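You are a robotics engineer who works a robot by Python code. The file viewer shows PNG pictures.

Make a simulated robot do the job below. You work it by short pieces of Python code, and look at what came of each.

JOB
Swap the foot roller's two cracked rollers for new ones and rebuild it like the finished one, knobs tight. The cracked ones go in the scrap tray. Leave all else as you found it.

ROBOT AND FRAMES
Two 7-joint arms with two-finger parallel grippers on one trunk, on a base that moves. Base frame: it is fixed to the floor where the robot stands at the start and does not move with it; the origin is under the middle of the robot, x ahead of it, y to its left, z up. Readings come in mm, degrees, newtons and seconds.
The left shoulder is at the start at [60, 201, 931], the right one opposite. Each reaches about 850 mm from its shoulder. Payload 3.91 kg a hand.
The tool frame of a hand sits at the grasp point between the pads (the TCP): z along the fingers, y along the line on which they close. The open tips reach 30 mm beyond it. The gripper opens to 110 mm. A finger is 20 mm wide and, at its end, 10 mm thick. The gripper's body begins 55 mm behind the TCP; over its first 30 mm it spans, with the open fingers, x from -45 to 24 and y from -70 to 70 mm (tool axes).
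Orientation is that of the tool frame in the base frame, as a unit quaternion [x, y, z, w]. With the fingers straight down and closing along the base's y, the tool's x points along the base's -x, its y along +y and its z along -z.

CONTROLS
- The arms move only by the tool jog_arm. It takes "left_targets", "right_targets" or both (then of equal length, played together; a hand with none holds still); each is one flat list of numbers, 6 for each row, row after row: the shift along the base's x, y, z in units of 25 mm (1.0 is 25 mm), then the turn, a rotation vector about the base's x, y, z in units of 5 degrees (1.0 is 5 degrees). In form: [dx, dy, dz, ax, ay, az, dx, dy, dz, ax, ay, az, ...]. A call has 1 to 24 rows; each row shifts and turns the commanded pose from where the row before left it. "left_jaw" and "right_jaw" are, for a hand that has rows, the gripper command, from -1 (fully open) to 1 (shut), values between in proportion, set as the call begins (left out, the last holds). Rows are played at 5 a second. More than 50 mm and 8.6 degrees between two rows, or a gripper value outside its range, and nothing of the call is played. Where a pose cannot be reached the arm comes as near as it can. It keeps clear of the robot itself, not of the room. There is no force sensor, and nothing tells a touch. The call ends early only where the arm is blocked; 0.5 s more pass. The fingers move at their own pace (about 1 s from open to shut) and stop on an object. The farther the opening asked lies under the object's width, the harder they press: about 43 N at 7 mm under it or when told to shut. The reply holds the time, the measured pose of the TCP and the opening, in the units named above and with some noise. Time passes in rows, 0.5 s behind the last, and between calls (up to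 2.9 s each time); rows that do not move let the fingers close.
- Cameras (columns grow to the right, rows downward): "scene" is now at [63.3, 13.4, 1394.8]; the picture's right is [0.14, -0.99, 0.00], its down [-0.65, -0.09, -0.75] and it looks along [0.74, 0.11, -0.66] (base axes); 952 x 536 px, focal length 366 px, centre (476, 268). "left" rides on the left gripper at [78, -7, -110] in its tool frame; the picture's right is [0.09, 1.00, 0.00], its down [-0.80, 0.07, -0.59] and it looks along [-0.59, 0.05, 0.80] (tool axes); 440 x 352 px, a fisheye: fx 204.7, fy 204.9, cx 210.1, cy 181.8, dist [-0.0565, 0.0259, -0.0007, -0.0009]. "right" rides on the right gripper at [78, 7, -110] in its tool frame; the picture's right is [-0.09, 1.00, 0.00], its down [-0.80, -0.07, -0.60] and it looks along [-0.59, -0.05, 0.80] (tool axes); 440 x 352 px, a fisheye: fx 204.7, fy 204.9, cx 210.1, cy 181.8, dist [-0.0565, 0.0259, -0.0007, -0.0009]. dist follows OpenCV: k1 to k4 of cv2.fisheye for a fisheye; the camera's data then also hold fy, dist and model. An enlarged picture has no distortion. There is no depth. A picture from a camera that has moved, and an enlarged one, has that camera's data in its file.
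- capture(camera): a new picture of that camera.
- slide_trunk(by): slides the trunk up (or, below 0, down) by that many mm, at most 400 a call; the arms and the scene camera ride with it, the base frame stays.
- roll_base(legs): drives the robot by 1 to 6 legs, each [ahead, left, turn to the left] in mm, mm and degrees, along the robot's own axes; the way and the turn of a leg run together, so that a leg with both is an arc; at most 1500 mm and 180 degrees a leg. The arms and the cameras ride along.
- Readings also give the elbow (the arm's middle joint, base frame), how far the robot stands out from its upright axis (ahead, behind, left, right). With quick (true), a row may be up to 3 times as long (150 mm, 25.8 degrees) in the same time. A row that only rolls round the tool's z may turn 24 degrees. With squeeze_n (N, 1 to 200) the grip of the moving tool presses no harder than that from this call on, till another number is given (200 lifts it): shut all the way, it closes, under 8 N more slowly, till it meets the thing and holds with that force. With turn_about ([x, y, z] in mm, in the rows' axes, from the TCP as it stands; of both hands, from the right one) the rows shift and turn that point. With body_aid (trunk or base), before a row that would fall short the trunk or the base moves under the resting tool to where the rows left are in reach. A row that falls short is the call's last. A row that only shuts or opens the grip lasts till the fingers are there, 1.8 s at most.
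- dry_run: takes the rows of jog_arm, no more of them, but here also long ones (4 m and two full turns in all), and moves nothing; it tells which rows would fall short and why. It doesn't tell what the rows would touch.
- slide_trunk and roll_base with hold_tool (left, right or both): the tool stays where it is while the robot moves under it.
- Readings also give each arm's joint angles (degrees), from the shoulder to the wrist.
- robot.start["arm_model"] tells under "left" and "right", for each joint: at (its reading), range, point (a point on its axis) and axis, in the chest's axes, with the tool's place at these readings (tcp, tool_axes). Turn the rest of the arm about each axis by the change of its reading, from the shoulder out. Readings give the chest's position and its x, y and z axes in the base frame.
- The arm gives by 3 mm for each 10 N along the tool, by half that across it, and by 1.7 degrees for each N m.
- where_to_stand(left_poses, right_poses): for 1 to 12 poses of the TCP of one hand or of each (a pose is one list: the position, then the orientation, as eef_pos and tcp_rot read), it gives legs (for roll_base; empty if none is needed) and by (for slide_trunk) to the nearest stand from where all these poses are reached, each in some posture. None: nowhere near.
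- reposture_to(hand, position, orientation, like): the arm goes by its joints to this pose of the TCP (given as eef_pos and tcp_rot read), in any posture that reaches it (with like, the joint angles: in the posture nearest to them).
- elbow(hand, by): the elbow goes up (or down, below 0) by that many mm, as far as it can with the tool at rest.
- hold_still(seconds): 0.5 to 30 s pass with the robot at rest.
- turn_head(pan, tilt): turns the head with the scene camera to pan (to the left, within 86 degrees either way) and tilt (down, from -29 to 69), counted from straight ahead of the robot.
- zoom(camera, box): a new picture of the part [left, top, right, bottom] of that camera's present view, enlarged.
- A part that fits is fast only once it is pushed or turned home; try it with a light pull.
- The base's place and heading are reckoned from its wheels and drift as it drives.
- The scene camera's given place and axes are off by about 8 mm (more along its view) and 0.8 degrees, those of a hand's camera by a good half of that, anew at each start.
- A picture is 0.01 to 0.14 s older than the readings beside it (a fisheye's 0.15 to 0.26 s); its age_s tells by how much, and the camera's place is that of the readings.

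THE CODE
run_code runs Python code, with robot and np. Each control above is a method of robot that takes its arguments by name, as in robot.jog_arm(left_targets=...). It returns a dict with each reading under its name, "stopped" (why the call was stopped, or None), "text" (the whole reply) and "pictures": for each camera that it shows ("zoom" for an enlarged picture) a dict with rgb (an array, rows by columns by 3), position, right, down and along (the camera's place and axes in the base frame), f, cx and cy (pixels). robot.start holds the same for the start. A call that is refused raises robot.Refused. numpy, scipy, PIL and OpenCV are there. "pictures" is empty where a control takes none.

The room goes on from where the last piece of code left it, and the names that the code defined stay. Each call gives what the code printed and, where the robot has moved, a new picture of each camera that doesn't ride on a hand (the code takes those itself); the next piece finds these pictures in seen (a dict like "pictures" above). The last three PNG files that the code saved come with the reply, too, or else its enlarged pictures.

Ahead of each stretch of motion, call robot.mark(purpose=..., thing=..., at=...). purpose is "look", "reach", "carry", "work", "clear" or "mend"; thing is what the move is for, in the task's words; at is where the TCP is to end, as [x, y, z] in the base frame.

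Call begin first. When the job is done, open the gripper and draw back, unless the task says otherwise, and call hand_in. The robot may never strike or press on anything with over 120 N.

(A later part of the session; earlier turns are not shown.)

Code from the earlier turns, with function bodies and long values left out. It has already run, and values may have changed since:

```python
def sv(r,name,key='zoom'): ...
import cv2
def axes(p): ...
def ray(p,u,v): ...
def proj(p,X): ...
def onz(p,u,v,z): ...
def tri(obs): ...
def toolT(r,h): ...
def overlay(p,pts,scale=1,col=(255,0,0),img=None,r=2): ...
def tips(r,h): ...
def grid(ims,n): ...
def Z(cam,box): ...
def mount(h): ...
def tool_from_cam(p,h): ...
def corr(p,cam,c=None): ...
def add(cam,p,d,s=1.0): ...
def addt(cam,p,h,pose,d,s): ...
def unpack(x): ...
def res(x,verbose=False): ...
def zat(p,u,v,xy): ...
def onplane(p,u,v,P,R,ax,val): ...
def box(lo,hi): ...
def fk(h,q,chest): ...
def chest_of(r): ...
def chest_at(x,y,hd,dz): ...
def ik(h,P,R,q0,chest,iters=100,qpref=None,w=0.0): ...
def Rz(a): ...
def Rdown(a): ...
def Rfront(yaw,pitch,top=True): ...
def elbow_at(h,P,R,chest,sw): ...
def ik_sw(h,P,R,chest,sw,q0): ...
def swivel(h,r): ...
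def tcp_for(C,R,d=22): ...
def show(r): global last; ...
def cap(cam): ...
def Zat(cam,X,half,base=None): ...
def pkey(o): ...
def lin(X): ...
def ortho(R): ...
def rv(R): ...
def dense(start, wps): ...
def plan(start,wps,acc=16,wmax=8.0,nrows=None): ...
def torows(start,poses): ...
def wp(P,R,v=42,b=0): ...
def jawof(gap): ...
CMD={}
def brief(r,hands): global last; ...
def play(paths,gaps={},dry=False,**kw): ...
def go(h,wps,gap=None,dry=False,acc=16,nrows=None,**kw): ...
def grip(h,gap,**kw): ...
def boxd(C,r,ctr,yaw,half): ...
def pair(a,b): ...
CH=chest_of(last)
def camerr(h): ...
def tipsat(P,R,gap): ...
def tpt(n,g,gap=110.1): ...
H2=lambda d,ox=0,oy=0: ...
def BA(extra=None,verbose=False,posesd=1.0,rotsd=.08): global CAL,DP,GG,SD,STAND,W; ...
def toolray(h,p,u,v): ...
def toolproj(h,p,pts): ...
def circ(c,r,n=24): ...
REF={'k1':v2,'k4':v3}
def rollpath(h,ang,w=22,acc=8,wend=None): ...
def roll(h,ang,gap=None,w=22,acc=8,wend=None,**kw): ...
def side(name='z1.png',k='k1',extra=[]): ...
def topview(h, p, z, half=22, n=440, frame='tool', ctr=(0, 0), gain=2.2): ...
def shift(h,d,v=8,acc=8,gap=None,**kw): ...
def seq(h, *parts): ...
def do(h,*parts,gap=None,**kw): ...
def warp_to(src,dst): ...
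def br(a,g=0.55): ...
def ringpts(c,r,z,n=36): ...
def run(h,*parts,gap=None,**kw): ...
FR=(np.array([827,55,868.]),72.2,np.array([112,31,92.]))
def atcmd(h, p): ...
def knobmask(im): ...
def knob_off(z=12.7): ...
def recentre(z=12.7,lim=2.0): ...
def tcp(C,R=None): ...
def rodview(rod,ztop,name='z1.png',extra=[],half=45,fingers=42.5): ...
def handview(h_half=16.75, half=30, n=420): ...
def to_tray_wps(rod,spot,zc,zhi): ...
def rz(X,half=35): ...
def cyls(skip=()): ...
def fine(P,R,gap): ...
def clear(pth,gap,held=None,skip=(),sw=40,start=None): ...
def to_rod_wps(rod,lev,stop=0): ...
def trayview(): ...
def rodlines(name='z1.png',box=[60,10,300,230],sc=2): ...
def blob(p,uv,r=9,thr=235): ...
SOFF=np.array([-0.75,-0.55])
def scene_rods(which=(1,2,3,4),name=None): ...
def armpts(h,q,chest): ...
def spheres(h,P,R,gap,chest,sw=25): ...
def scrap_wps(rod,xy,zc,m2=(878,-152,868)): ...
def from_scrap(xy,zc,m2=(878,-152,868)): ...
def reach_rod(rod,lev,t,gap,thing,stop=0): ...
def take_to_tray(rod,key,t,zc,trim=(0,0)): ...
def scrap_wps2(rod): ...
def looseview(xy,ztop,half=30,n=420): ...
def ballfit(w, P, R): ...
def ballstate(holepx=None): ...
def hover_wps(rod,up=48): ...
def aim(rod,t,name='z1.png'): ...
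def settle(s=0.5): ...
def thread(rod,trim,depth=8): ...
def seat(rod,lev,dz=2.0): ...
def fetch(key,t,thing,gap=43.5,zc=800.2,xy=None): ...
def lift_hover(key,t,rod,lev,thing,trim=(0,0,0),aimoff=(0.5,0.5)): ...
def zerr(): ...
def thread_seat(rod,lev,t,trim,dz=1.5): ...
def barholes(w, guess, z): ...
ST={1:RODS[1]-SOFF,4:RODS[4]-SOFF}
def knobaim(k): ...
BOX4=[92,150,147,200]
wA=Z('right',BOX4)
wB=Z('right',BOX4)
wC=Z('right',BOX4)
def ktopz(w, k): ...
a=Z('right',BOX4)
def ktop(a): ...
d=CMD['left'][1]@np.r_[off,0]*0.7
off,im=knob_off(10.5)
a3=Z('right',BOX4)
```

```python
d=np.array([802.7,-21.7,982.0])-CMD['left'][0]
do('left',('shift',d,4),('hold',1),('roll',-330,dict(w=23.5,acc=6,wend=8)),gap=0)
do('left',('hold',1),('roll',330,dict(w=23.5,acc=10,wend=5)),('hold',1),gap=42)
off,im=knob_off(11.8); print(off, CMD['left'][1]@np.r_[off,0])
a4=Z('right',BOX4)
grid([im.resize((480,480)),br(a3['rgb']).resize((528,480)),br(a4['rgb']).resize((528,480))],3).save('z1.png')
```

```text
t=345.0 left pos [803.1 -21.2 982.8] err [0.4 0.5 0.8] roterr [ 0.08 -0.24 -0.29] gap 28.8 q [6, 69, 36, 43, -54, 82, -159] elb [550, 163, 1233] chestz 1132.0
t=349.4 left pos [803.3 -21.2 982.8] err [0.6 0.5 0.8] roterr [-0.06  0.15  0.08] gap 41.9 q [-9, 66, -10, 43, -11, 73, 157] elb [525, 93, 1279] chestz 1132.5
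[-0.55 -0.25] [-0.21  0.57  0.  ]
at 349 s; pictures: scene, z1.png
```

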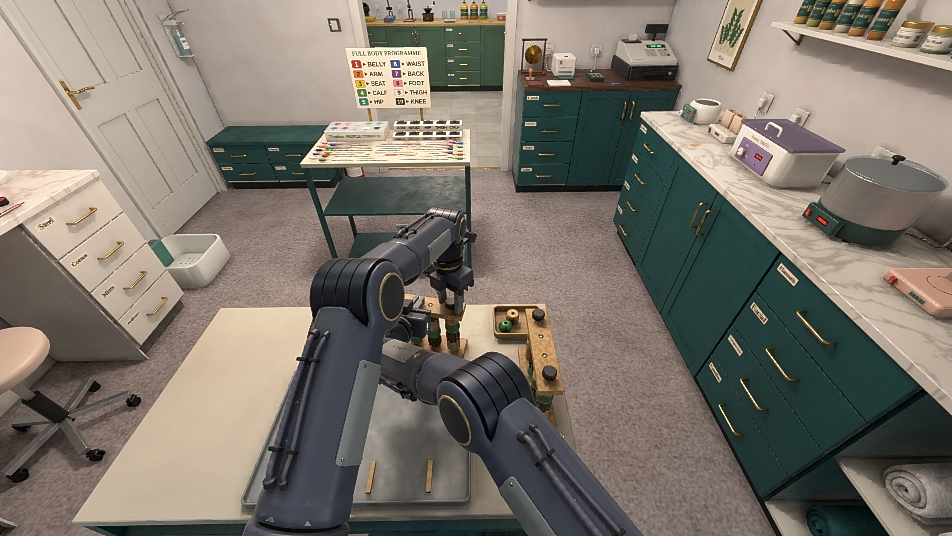

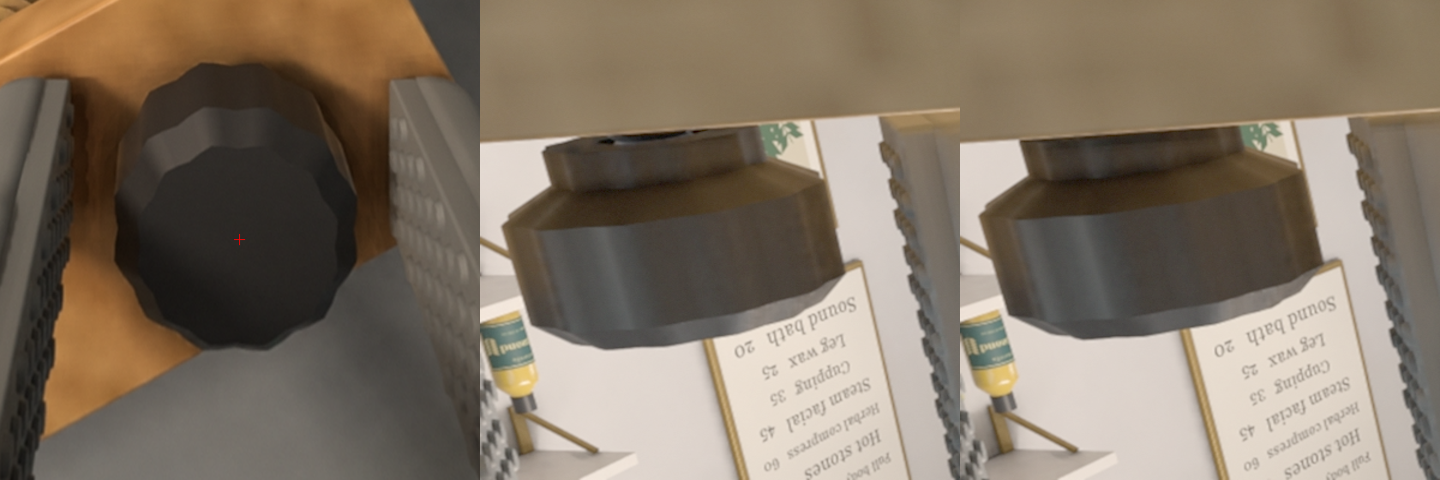

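```python
do('left',('shift',[0,0.15,-0.3],4),('hold',1),('roll',-330,dict(w=23.5,acc=6,wend=5)),gap=0)
a5=Z('right',BOX4)
rr=warp_to(REF['k4z'],a5); rr=np.array(rr)
grid([br(a4['rgb']).resize((528,480)),br(a5['rgb']).resize((528,480)),br(rr).resize((528,480))],3).save('z1.png')
```

```text
t=354.2 left pos [802.5 -21.7 981.7] err [-0.2  -0.15  0.  ] roterr [-0.21  0.14 -0.06] gap 28.6 q [6, 69, 35, 42, -52, 82, -160] elb [551, 157, 1233] chestz 1129.5
at 354 s; pictures: scene, z1.png
```

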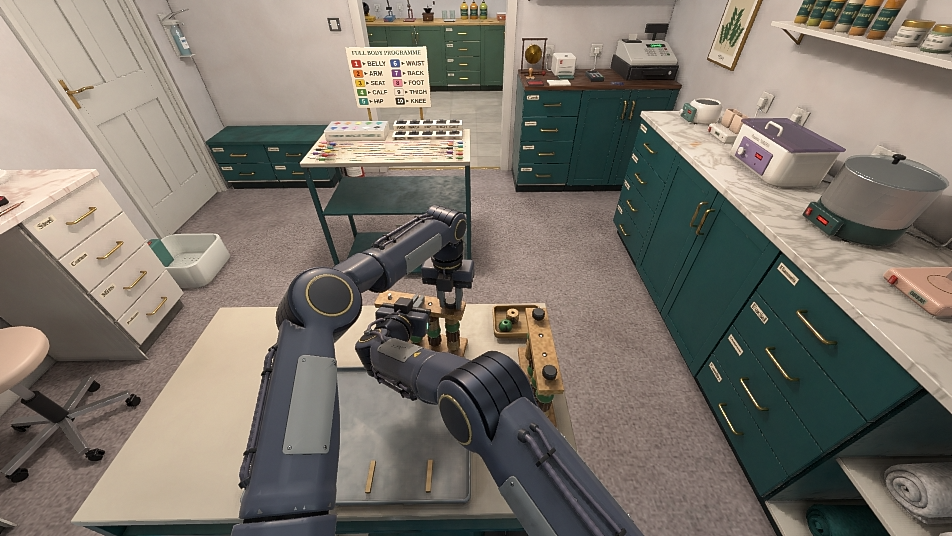

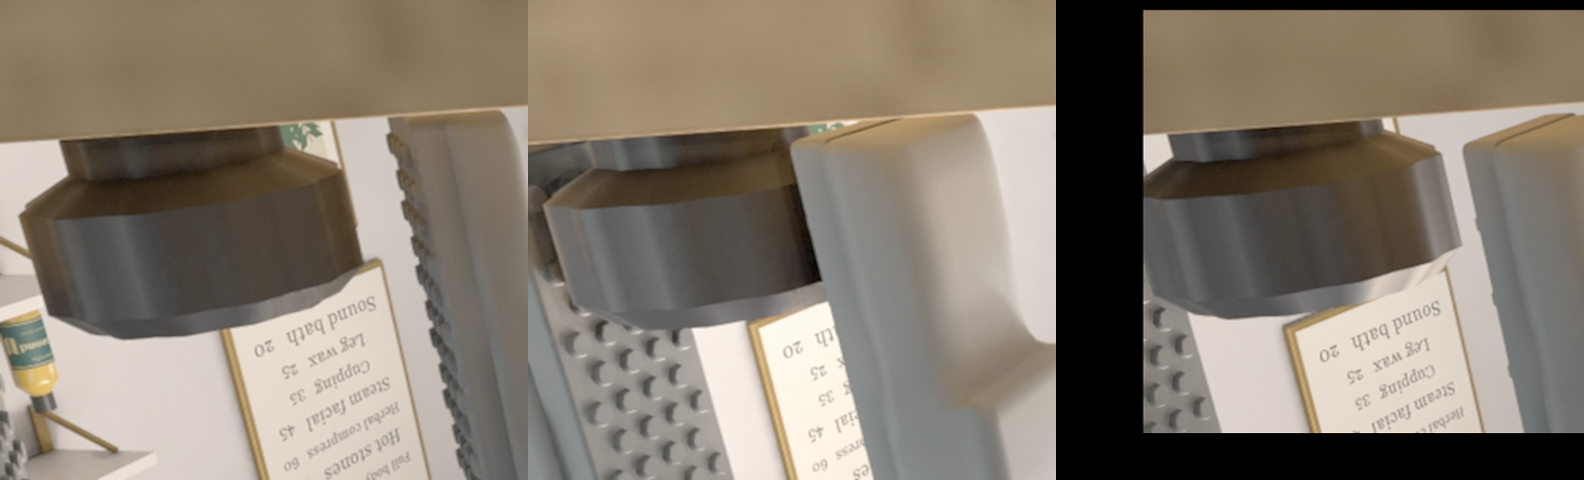

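```python
do('left',('hold',1),('roll',330,dict(w=23.5,acc=10,wend=5)),gap=42)
do('left',('hold',2),('roll',-105,dict(w=15,acc=5,wend=4)),gap=0)
from scipy.spatial.transform import Rotation as Rot
def lag():
    Rm=Rot.from_quat(last['left_tcp_rot']).as_matrix()
    return np.degrees(Rot.from_matrix(Rm@CMD['left'][1].T).as_rotvec()[2])
print('lag',lag())
a6=Z('right',BOX4); off,im=knob_off(12.3)
grid([br(a5['rgb']).resize((528,480)),br(a6['rgb']).resize((528,480)),im.resize((480,480))],3).save('z1.png')
```

```text
t=358.6 left pos [802.3 -21.6 981.8] err [-0.4  -0.05  0.1 ] roterr [-0.17  0.19  0.08] gap 41.5 q [-9, 66, -9, 42, -12, 74, 158] elb [527, 96, 1278] chestz 1129.8
t=361.8 left pos [802.2 -22.3 980.8] err [-0.5  -0.75 -0.9 ] roterr [ 0.19  0.17 -0.09] gap 29.2 q [-3, 66, 7, 43, -28, 75, 58] elb [533, 122, 1265] chestz 1132.4
lag -0.09287033879398252
at 362 s; pictures: scene, z1.png
```

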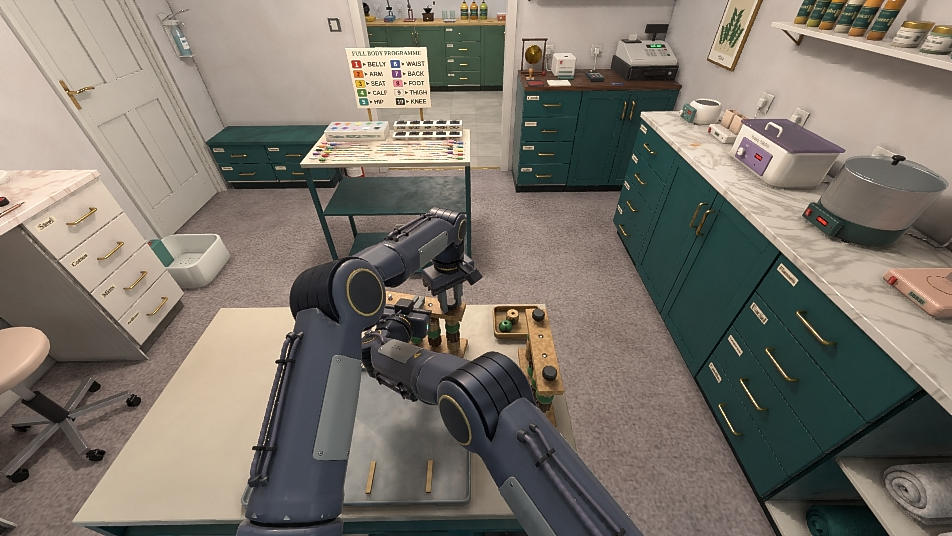

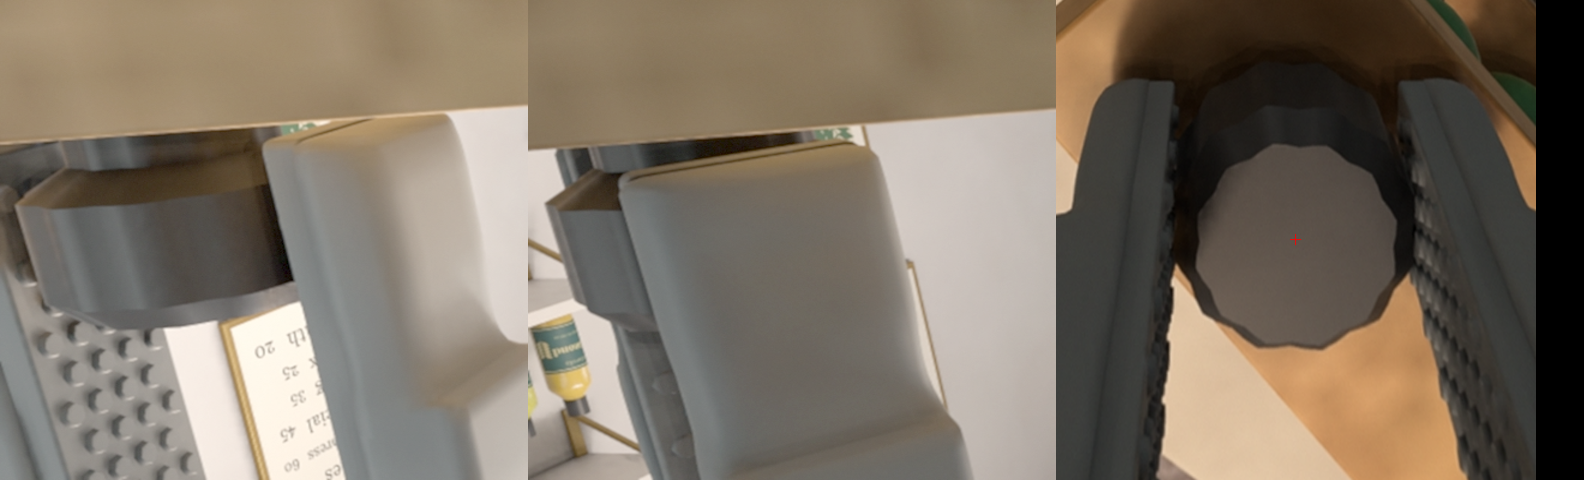

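```python
def phase(im,c=(279.5,279.5),r0=105,r1=125):
    # phase of the knob's 12 lobes from the edge of its top face (10 px/mm)
    g=np.array(im).astype(np.float32).mean(2); g=cv2.GaussianBlur(g,(0,0),1.5)
    best=None
    th=np.radians(np.arange(0,360,2)); rs=np.arange(95,135,0.5)
    for dx in range(-20,21,2):
        for dy in range(-20,21,2):
            X=(c[0]+dx+rs[None]*np.cos(th)[:,None]).astype(np.float32); Y=(c[1]+dy+rs[None]*np.sin(th)[:,None]).astype(np.float32)
            P=cv2.remap(g,X,Y,cv2.INTER_LINEAR); G=np.abs(np.diff(P,axis=1)); s=cv2.blur(np.sqrt(G).mean(0)[None],(9,1))[0]
            if best is None or s.max()>best[0]: best=(s.max(),dx,dy,s.argmax(),G)
    _,dx,dy,k,G=best; lo=max(k-12,0); w=G[:,lo:k+13]**2; r=(w*rs[lo:lo+w.shape[1]]).sum(1)/w.sum(1).clip(1e-6); wt=np.sqrt(w.sum(1)).clip(0,np.percentile(np.sqrt(w.sum(1)),60))
    r=r-np.average(r,weights=wt); zc=(wt*r*np.exp(12j*th)).sum()/wt.sum()
    return np.degrees(np.angle(zc))/12, abs(zc), dx,dy
print('phase now',phase(im))
ims=[im.resize((400,400))]; ph0=phase(im)[0]; tot=1425
for i in range(4):
    do('left',('roll',-24,dict(w=10,acc=6,wend=4)),('hold',1)); tot+=24
    off,im=knob_off(12.3); ph=phase(im); ims.append(im.resize((400,400)))
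    print(tot,'lag',round(lag(),2),'phase',np.round(ph,2),'right',last['right_eef_pos'])
    if lag()>0.8 or abs((ph[0]-ph0+15)%30-15)>3: break
a7=Z('right',BOX4)
grid(ims+[br(a7['rgb']).resize((440,400))],3).save('z1.png')
```

```text
phase now (np.float64(-12.792739733770714), np.float64(1.1512499205956437), 0, 8)
t=363.0 left pos [802.6 -22.1 980.9] err [-0.1  -0.55 -0.8 ] roterr [0.11 0.12 0.19] gap 29.1 q [-2, 66, 10, 43, -30, 76, 36] elb [536, 125, 1264] chestz 1132.4
1449 lag 0.19 phase [9.33 1.12 0.   2.  ] right [803.9, 60.5, 967.0]
at 363 s; pictures: scene, z1.png
```

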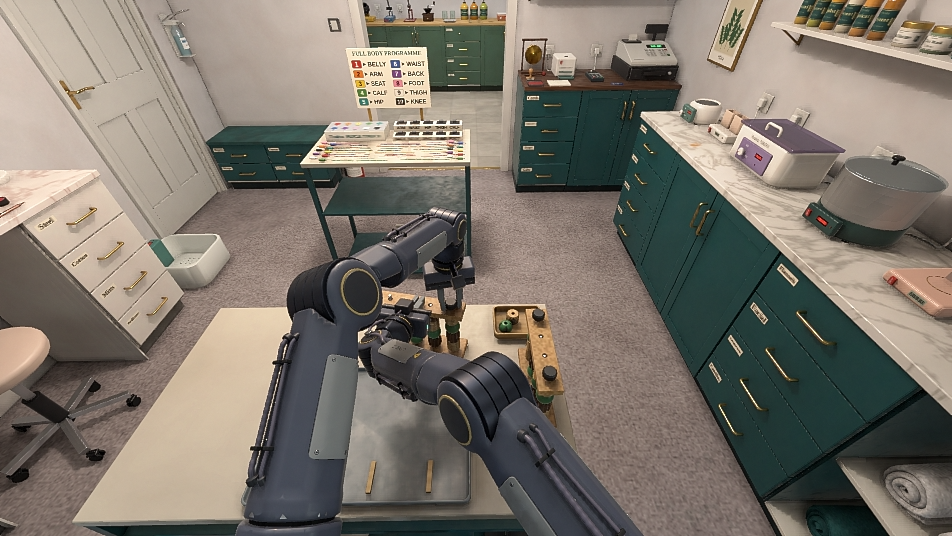

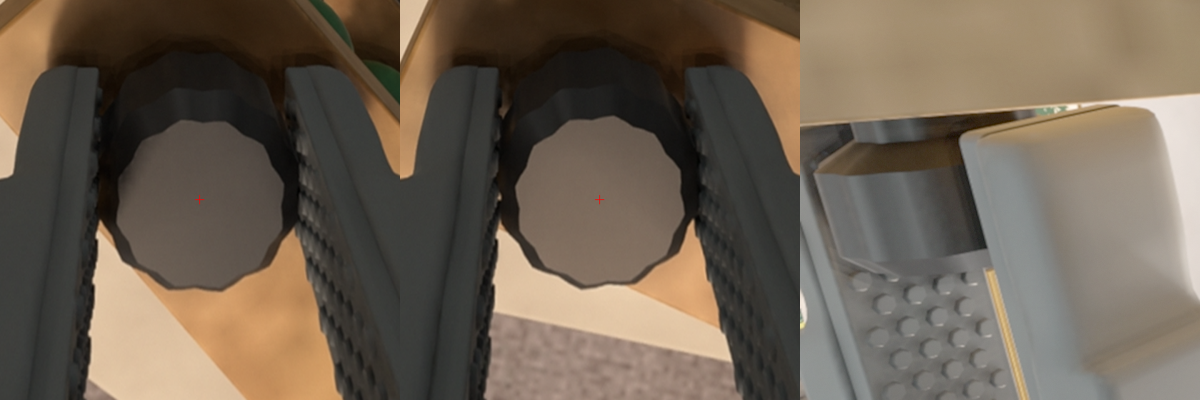

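```python
imA=im; phA=phase(imA)[0]
do('left',('roll',-20,dict(w=7,acc=6,wend=4)),('hold',1)); tot+=20
off,im=knob_off(12.3); ph=phase(im)
print(tot,'lag',round(lag(),2),'phase',np.round(ph,2),'change',(ph[0]-phA+25)%30-25,'right',last['right_eef_pos'])
a8=Z('right',BOX4)
grid([imA.resize((480,480)),im.resize((480,480)),br(a8['rgb']).resize((528,480))],3).save('z1.png')
```

```text
t=364.2 left pos [802.6 -22.3 981.8] err [-0.1  -0.75  0.1 ] roterr [0.   0.   0.45] gap 28.8 q [-1, 66, 13, 42, -33, 76, 16] elb [536, 127, 1264] chestz 1132.4
1469 lag 0.45 phase [-10.72   1.15   0.    -2.  ] change -20.05046933866514 right [803.9, 60.5, 967.0]
at 364 s; pictures: scene, z1.png
```

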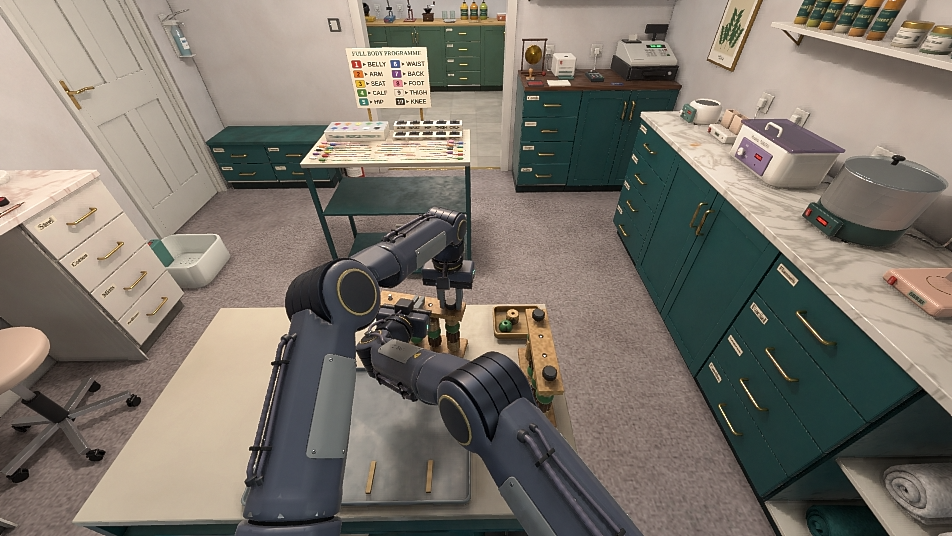

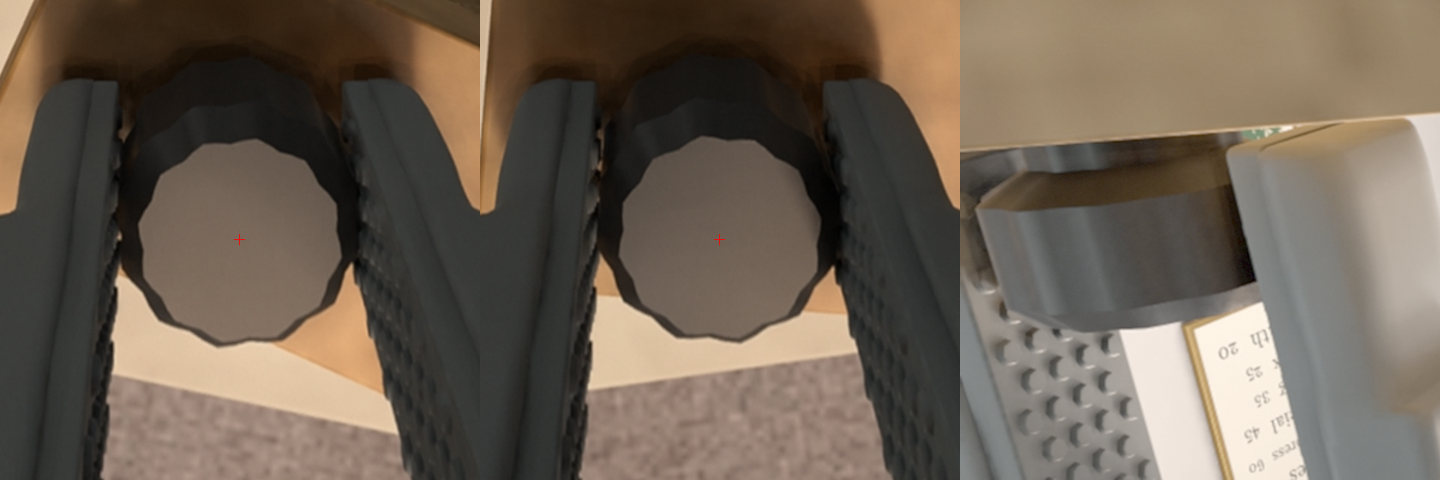

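```python
print(FR)
RS=spheres('right',*CMD['right'],4,CH,sw=-12)
def clear(pth,gap=44):
    return np.array([[pair(spheres('left',P,R,gap,CH),RS), boxd(*spheres('left',P,R,gap,CH),*FR)] for P,R in pth]).round(0)
P0=CMD['left'][0]
W1=[wp(P0+[0,0,45],Rdown(-14),v=22,b=18),wp([850,70,1052],Rdown(0),v=42,b=50),wp([855,170,1045],Rdown(15),v=42,b=50),wp([770,305,985],Rdown(15),v=45,b=60),wp([664,345,905],Rdown(0),v=40,b=25),wp([664,345,862],Rdown(0),v=20)]
pth=seq('left',('hold',2),('wps',W1,14)); c=clear(pth)
for (P,R),cc in zip(pth,c): print(P.round(0),cc)
r=play({'left':pth},dry=True)
```

```text
(array([827.,  55., 868.]), 72.2, array([112.,  31.,  92.]))
[803. -22. 982.] [34. -9.]
[803. -22. 982.] [34. -9.]
[803. -22. 990.] [35. -0.]
[ 803.  -22. 1011.] [39. 20.]
[ 808.  -11. 1029.] [42. 38.]
[ 825.   21. 1039.] [41. 48.]
[ 841.   58. 1047.] [54. 56.]
[ 850.   98. 1049.] [58. 59.]
[ 852.  139. 1047.] [72. 56.]
[ 845.  179. 1038.] [73. 48.]
[ 826.  216. 1024.] [76. 38.]
[ 804.  251. 1009.] [92. 57.]
[780. 284. 992.] [100.  92.]
[753. 307. 972.] [104. 122.]
[724. 322. 950.] [111. 139.]
[694. 334. 928.] [113. 161.]
[672. 342. 907.] [117. 181.]
[665. 345. 889.] [122. 188.]
[664. 345. 870.] [124. 189.]
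[664. 345. 862.] [123. 189.]
rows 20 dry: every row is in reach
at 364 s; pictures: scene
```

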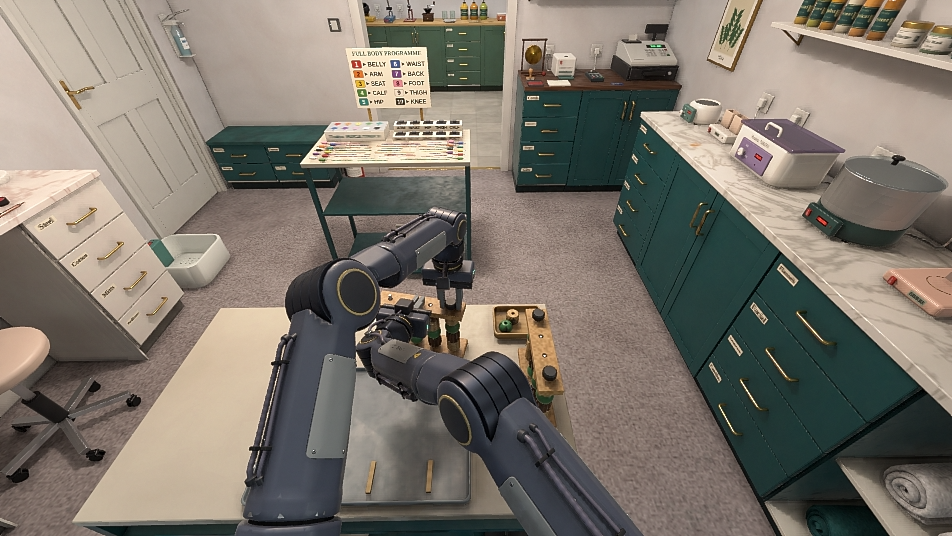

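```python
robot.mark(purpose="reach",thing="the left knob in the tray",at=[664,345,815.3])
play({'left':pth+[pth[-1]]},{'left':44})
w=atcmd('left',Z('left',[130,100,290,250]))
im=topview('left',w,803.3,half=30,n=600,frame='world',ctr=(664,345),gain=1.3)
a9=Z('right',BOX4); rr=np.array(warp_to(REF['k4z'],a9))
grid([im.resize((480,480)),br(a9['rgb']).resize((528,480)),br(rr).resize((528,480))],3).save('z1.png')
```

```text
t=368.8 left pos [663.4 346.3 862.1] err [-0.6  1.3  0.1] roterr [-0.11 -0.11 -0.34] gap 44.2 q [44, 45, 10, 87, -36, 42, 2] elb [453, 354, 1299] chestz 1131.4
at 369 s; pictures: scene, z1.png
```

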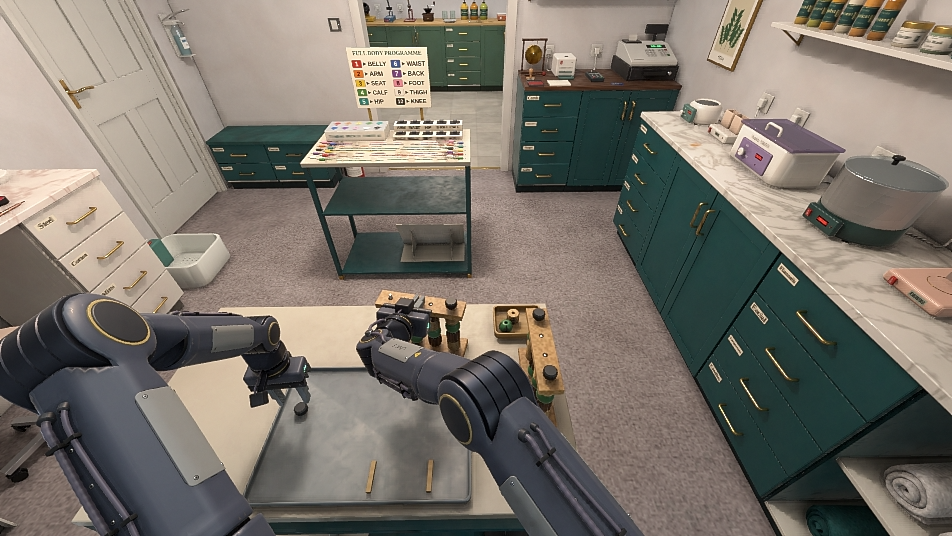

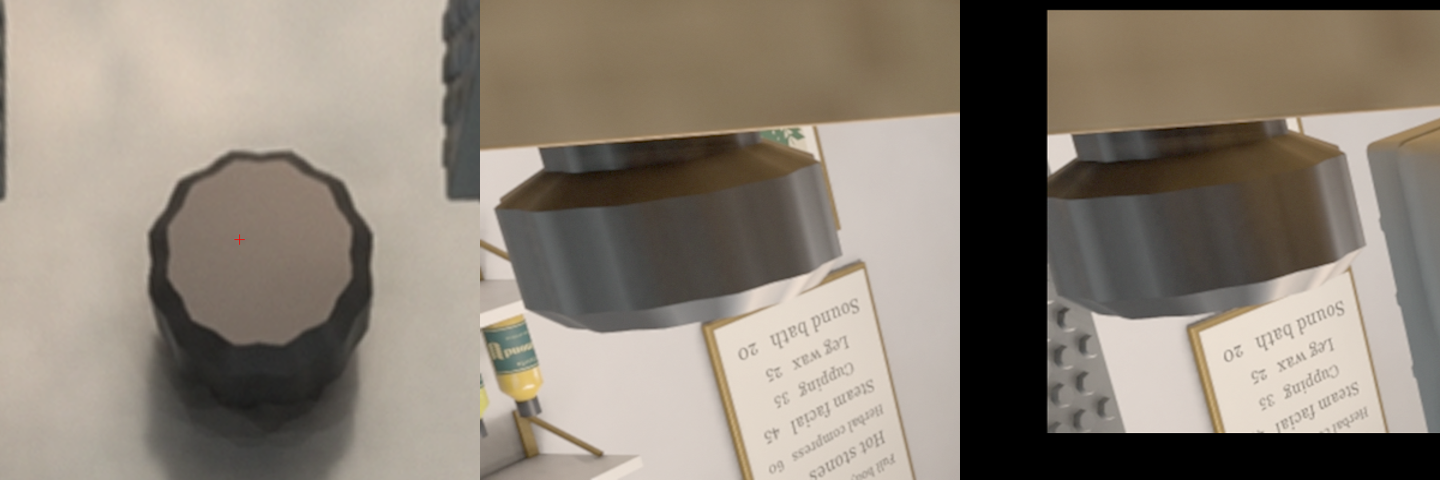

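```python
run('left',('wps',[wp([662.7,342.7,838],Rdown(0),v=20,b=8),wp([662.7,342.7,815.3],Rdown(0),v=14)],10),('hold',1))
w=Z('left',[150,110,280,240]); im=topview('left',w,12.0,half=24,n=480,gain=1.3)
im.save('z1.png')
```

```text
rows 6 dry: every row is in reach
t=370.0 left pos [662.8 344.2 814.2] err [ 0.1  1.5 -1.1] roterr [-0.11 -0.11 -0.34] gap 44.2 q [44, 51, 8, 85, -37, 37, 3] elb [472, 354, 1272] chestz 1131.4
at 370 s; pictures: scene, z1.png
```

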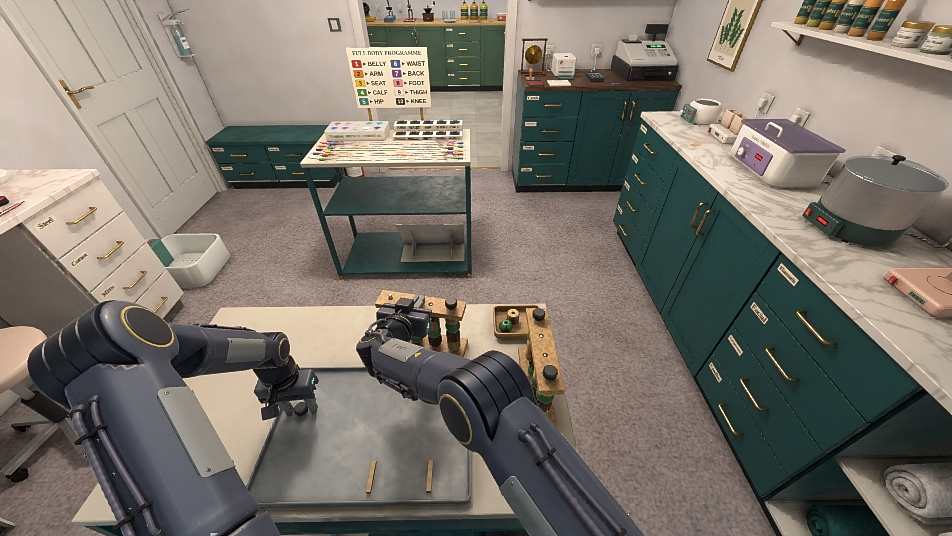

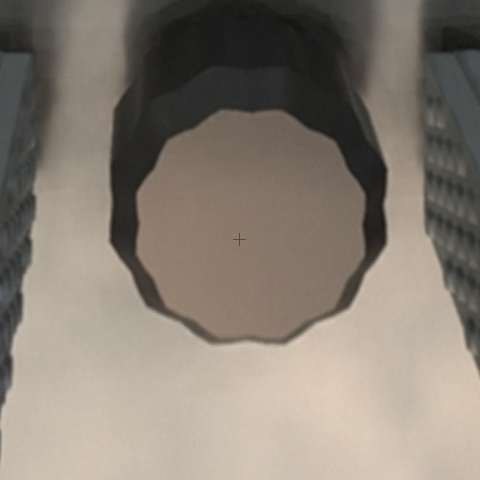

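```python
P1=CMD['left'][0]+[-0.9,1.0,0]
S1=ST[1]+np.array(SOFF)
W2=[wp(P1+[0,0,50],Rdown(0),v=25,b=25),wp([735,310,975],Rdown(70),v=42,b=60),wp([840,175,1040],Rdown(135),v=40,b=35),wp([S1[0],S1[1],1028],Rdown(150),v=20)]
p2=seq('left',('shift',[-0.9,1.0,0],4),('hold',3),('wps',W2,12),('hold',2)); c=clear(p2,29)
for (P,R),cc in zip(p2,c): print(P.round(0),cc)
r=play({'left':p2},dry=True)
assert 'every row is in reach' in r['text'] and c[:,0].min()>20
do('left',('shift',[-0.9,1.0,0],4),('hold',2),gap=0,squeeze_n=45)
w=Z('left',[150,110,280,240]); im=topview('left',w,12.9,half=24,n=480,gain=1.3); im.save('z1.png')
```

```text
[662. 344. 815.] [118. 190.]
[662. 344. 815.] [118. 190.]
[662. 344. 815.] [118. 190.]
[662. 344. 815.] [118. 190.]
[662. 344. 823.] [118. 190.]
[662. 344. 842.] [119. 190.]
[666. 342. 867.] [121. 184.]
[674. 338. 884.] [119. 172.]
[683. 334. 897.] [101. 161.]
[692. 330. 910.] [ 85. 153.]
[700. 326. 923.] [ 73. 147.]
[709. 322. 936.] [ 65. 141.]
[719. 316. 949.] [ 62. 135.]
[728. 309. 961.] [ 64. 130.]
[739. 300. 972.] [ 72. 127.]
[750. 288. 982.] [ 85. 120.]
[762. 274. 992.] [ 92. 104.]
[ 776.  258. 1000.] [100.  87.]
[ 789.  240. 1008.] [87. 71.]
[ 803.  223. 1017.] [74. 58.]
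[ 816.  206. 1025.] [62. 49.]
[ 829.  188. 1032.] [57. 44.]
[ 839.  169. 1035.] [53. 45.]
[ 845.  150. 1034.] [52. 43.]
[ 849.  133. 1030.] [55. 39.]
[ 850.  126. 1028.] [51. 38.]
[ 850.  126. 1028.] [51. 38.]
[ 850.  126. 1028.] [51. 38.]
rows 28 dry: every row is in reach
t=370.9 left pos [662.6 344.5 814.4] err [ 0.8  0.8 -0.9] roterr [-0.11  0.   -0.34] gap 28.6 q [44, 51, 8, 85, -37, 37, 3] elb [468, 356, 1268] chestz 1131.4
at 371 s; pictures: scene, z1.png
```

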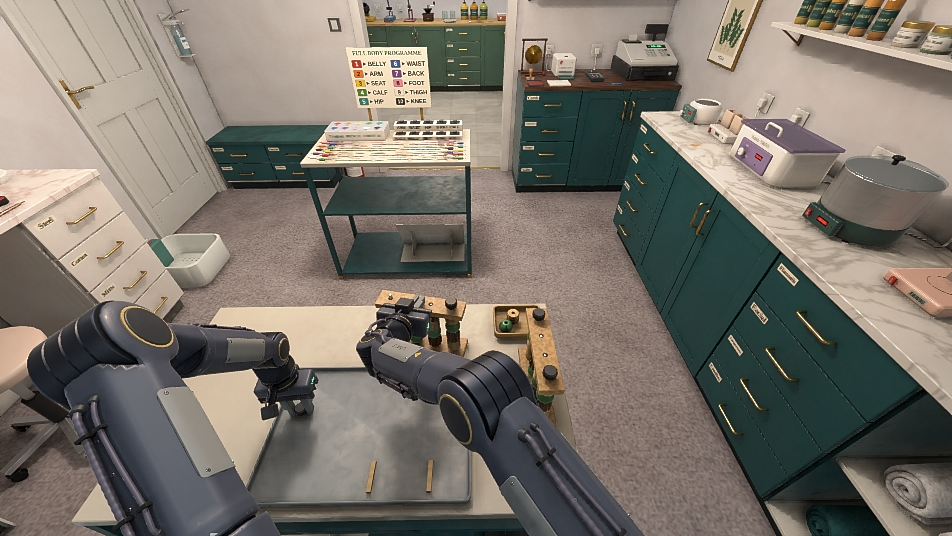

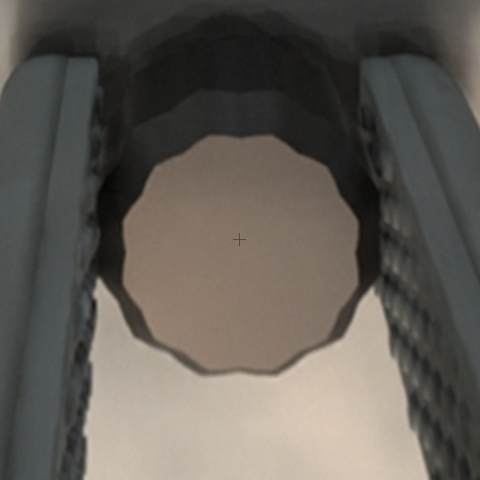

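```python
robot.mark(purpose="carry",thing="the left knob onto the left stud",at=[float(S1[0]),float(S1[1]),983.0])
do('left',('wps',W2,12),('hold',2))
knobaim(1)
```

```text
t=375.9 left pos [ 852.   125.9 1026.5] err [ 1.62 -0.56 -1.5 ] roterr [-0.08  0.14 -0.27] gap 28.6 q [3, 65, -16, 28, -6, 85, 155] elb [541, 155, 1261] chestz 1130.8
at 376 s; pictures: scene, z1.png
```

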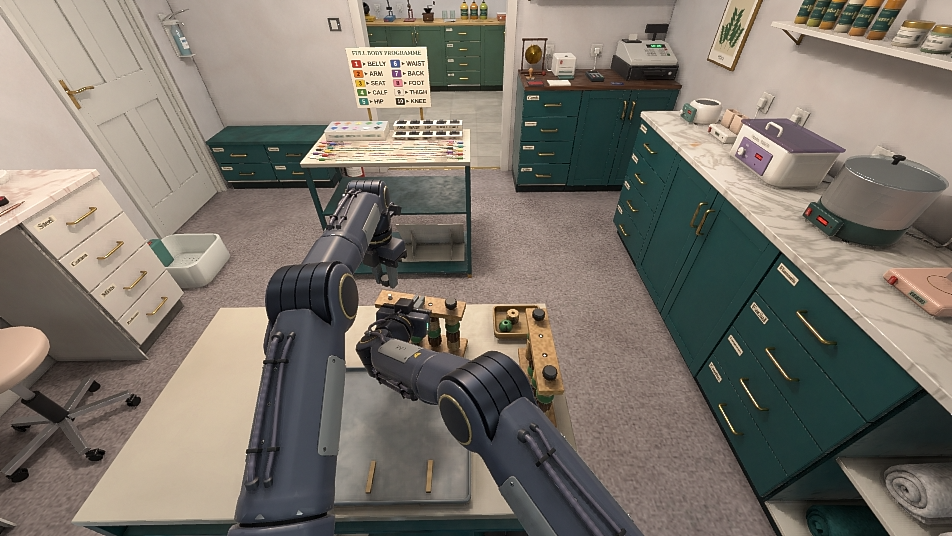

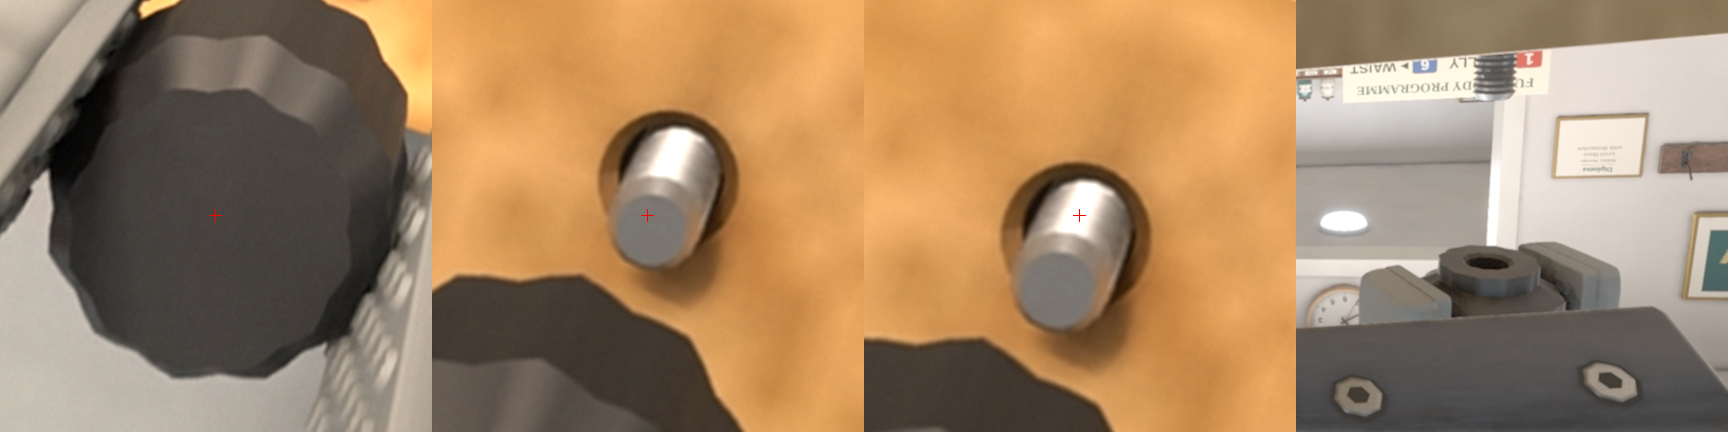

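```python
Pk=CMD['left'][0]+[-0.1,-0.35,0]
run('left',('wps',[wp([Pk[0],Pk[1],998],Rdown(150),v=14,b=3),wp([Pk[0],Pk[1],985.3],Rdown(150),v=5)],8),('hold',2))
BOX1=[270,145,325,195]
b0=Z('right',BOX1); rr=np.array(warp_to(REF['k1'],b0))
w=Z('left',[150,110,280,240]); im=topview('left',w,12.3,half=24,n=480,gain=1.3)
grid([im,br(b0['rgb']).resize((528,480)),br(rr).resize((528,480))],3).save('z1.png')
```

```text
rows 8 dry: every row is in reach
t=377.7 left pos [850.1 126.8 984.9] err [-0.18  0.69 -0.4 ] roterr [ 0.03  0.11 -0.27] gap 28.6 q [4, 66, -16, 32, -6, 79, 155] elb [543, 154, 1251] chestz 1130.1
at 378 s; pictures: scene, z1.png
```

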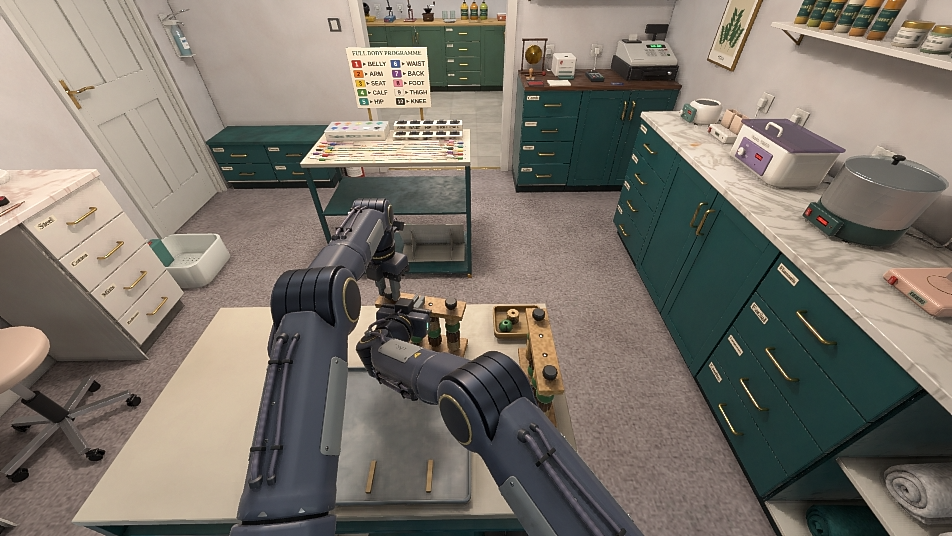

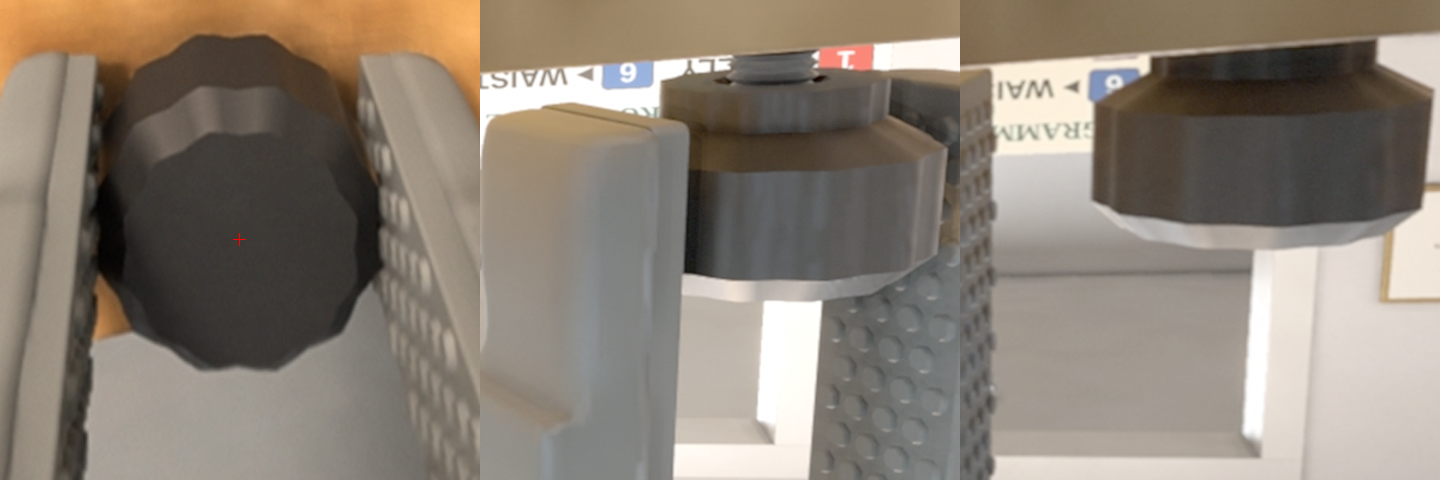

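```python
robot.mark(purpose="work",thing="screw the left knob tight",at=[float(Pk[0]),float(Pk[1]),982.0])
run('left',('shift',[0,0,-2.5],3),('roll',-330,dict(w=23.5,acc=5,wend=8)))
b1=Z('right',BOX1)
w=Z('left',[150,110,280,240]); im=topview('left',w,12.0,half=24,n=480,gain=1.3)
grid([im,br(b0['rgb']).resize((528,480)),br(b1['rgb']).resize((528,480))],3).save('z1.png')
```

```text
rows 18 dry: every row is in reach
t=381.7 left pos [851.2 125.3 983.9] err [ 0.92 -0.81  1.1 ] roterr [ 0.11 -0.11 -0.11] gap 28.6 q [15, 67, 25, 32, -43, 83, -165] elb [548, 207, 1229] chestz 1132.2
at 382 s; pictures: scene, z1.png
```

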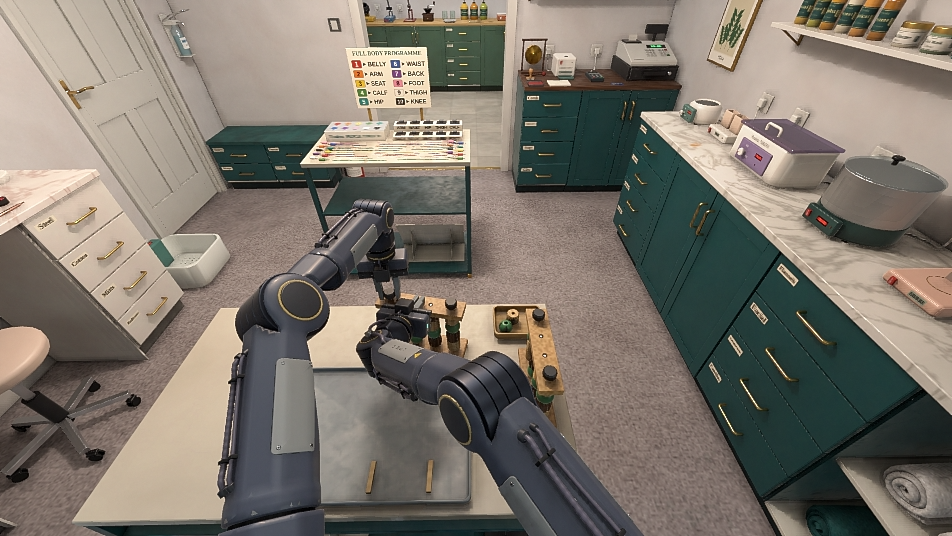

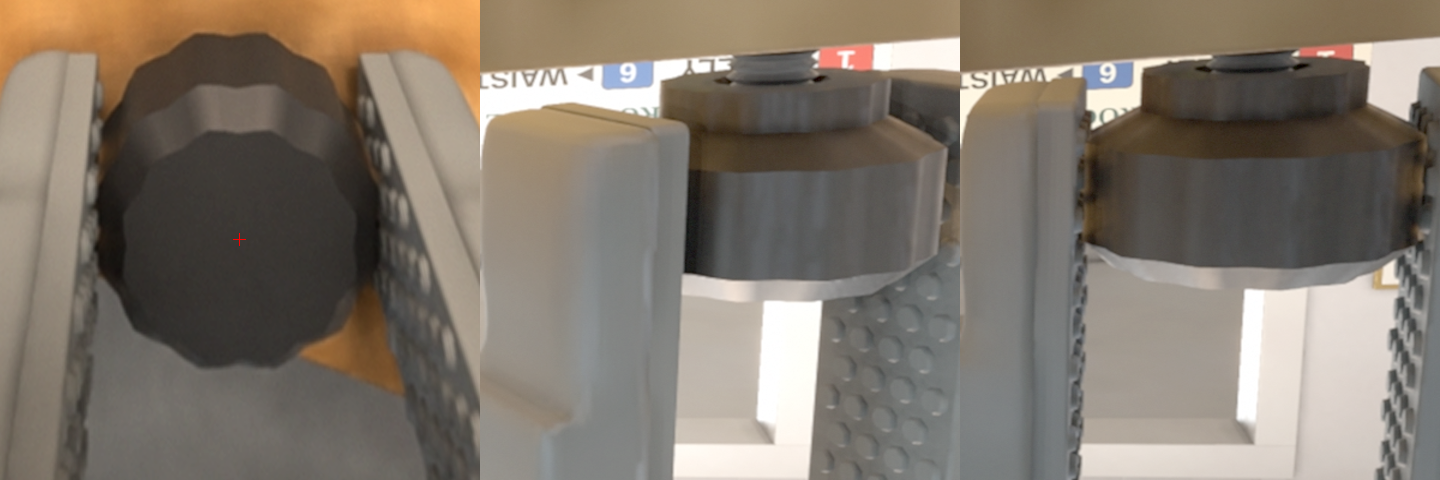

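```python
ims=[]
for i,(zt,zc) in enumerate([(9.9,982.2),(10.4,982.0)]):
    do('left',('hold',1),('roll',330,dict(w=23.5,acc=10,wend=5)),gap=42)
    off,im=knob_off(zt); d=CMD['left'][1]@np.r_[off,0]; print('off',off,d); ims.append(im.resize((400,400)))
    if np.linalg.norm(off)>3: raise RuntimeError('knob off centre')
    d=d*0.5; d[2]=zc-CMD['left'][0][2]
    do('left',('shift',d,4),('hold',1),('roll',-330,dict(w=23.5,acc=6,wend=8)),gap=0)
    b2=Z('right',BOX1); ims.append(br(b2['rgb']).resize((440,400)))
    if lag()>1: break
grid(ims,4).save('z1.png')
```

```text
t=386.1 left pos [850.6 125.8 983.9] err [ 0.32 -0.31  1.1 ] roterr [-0.27  0.31 -0.27] gap 42.7 q [5, 66, -13, 32, -8, 79, 156] elb [543, 160, 1253] chestz 1132.3
off [-0.35 -0.55] [-0.03  0.65  0.  ]
t=390.7 left pos [852.3 127.5 981.3] err [ 2.04  1.06 -0.9 ] roterr [-0.11  0.   -0.46] gap 28.6 q [14, 67, 23, 32, -42, 82, -166] elb [547, 206, 1225] chestz 1131.5
t=395.2 left pos [850.6 125.9 982.1] err [ 0.34 -0.54 -0.1 ] roterr [ 0.28  0.16 -0.16] gap 41.6 q [4, 67, -15, 32, -6, 79, 155] elb [544, 155, 1251] chestz 1131.3
off [-0.85 -0.05] [-0.71  0.47  0.  ]
t=400.4 left pos [849.8 125.7 980.7] err [-0.11 -0.97 -1.3 ] roterr [ 0.    0.11 -0.23] gap 29.0 q [15, 67, 25, 34, -43, 82, -164] elb [548, 212, 1228] chestz 1130.7
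at 400 s; pictures: scene, z1.png
```

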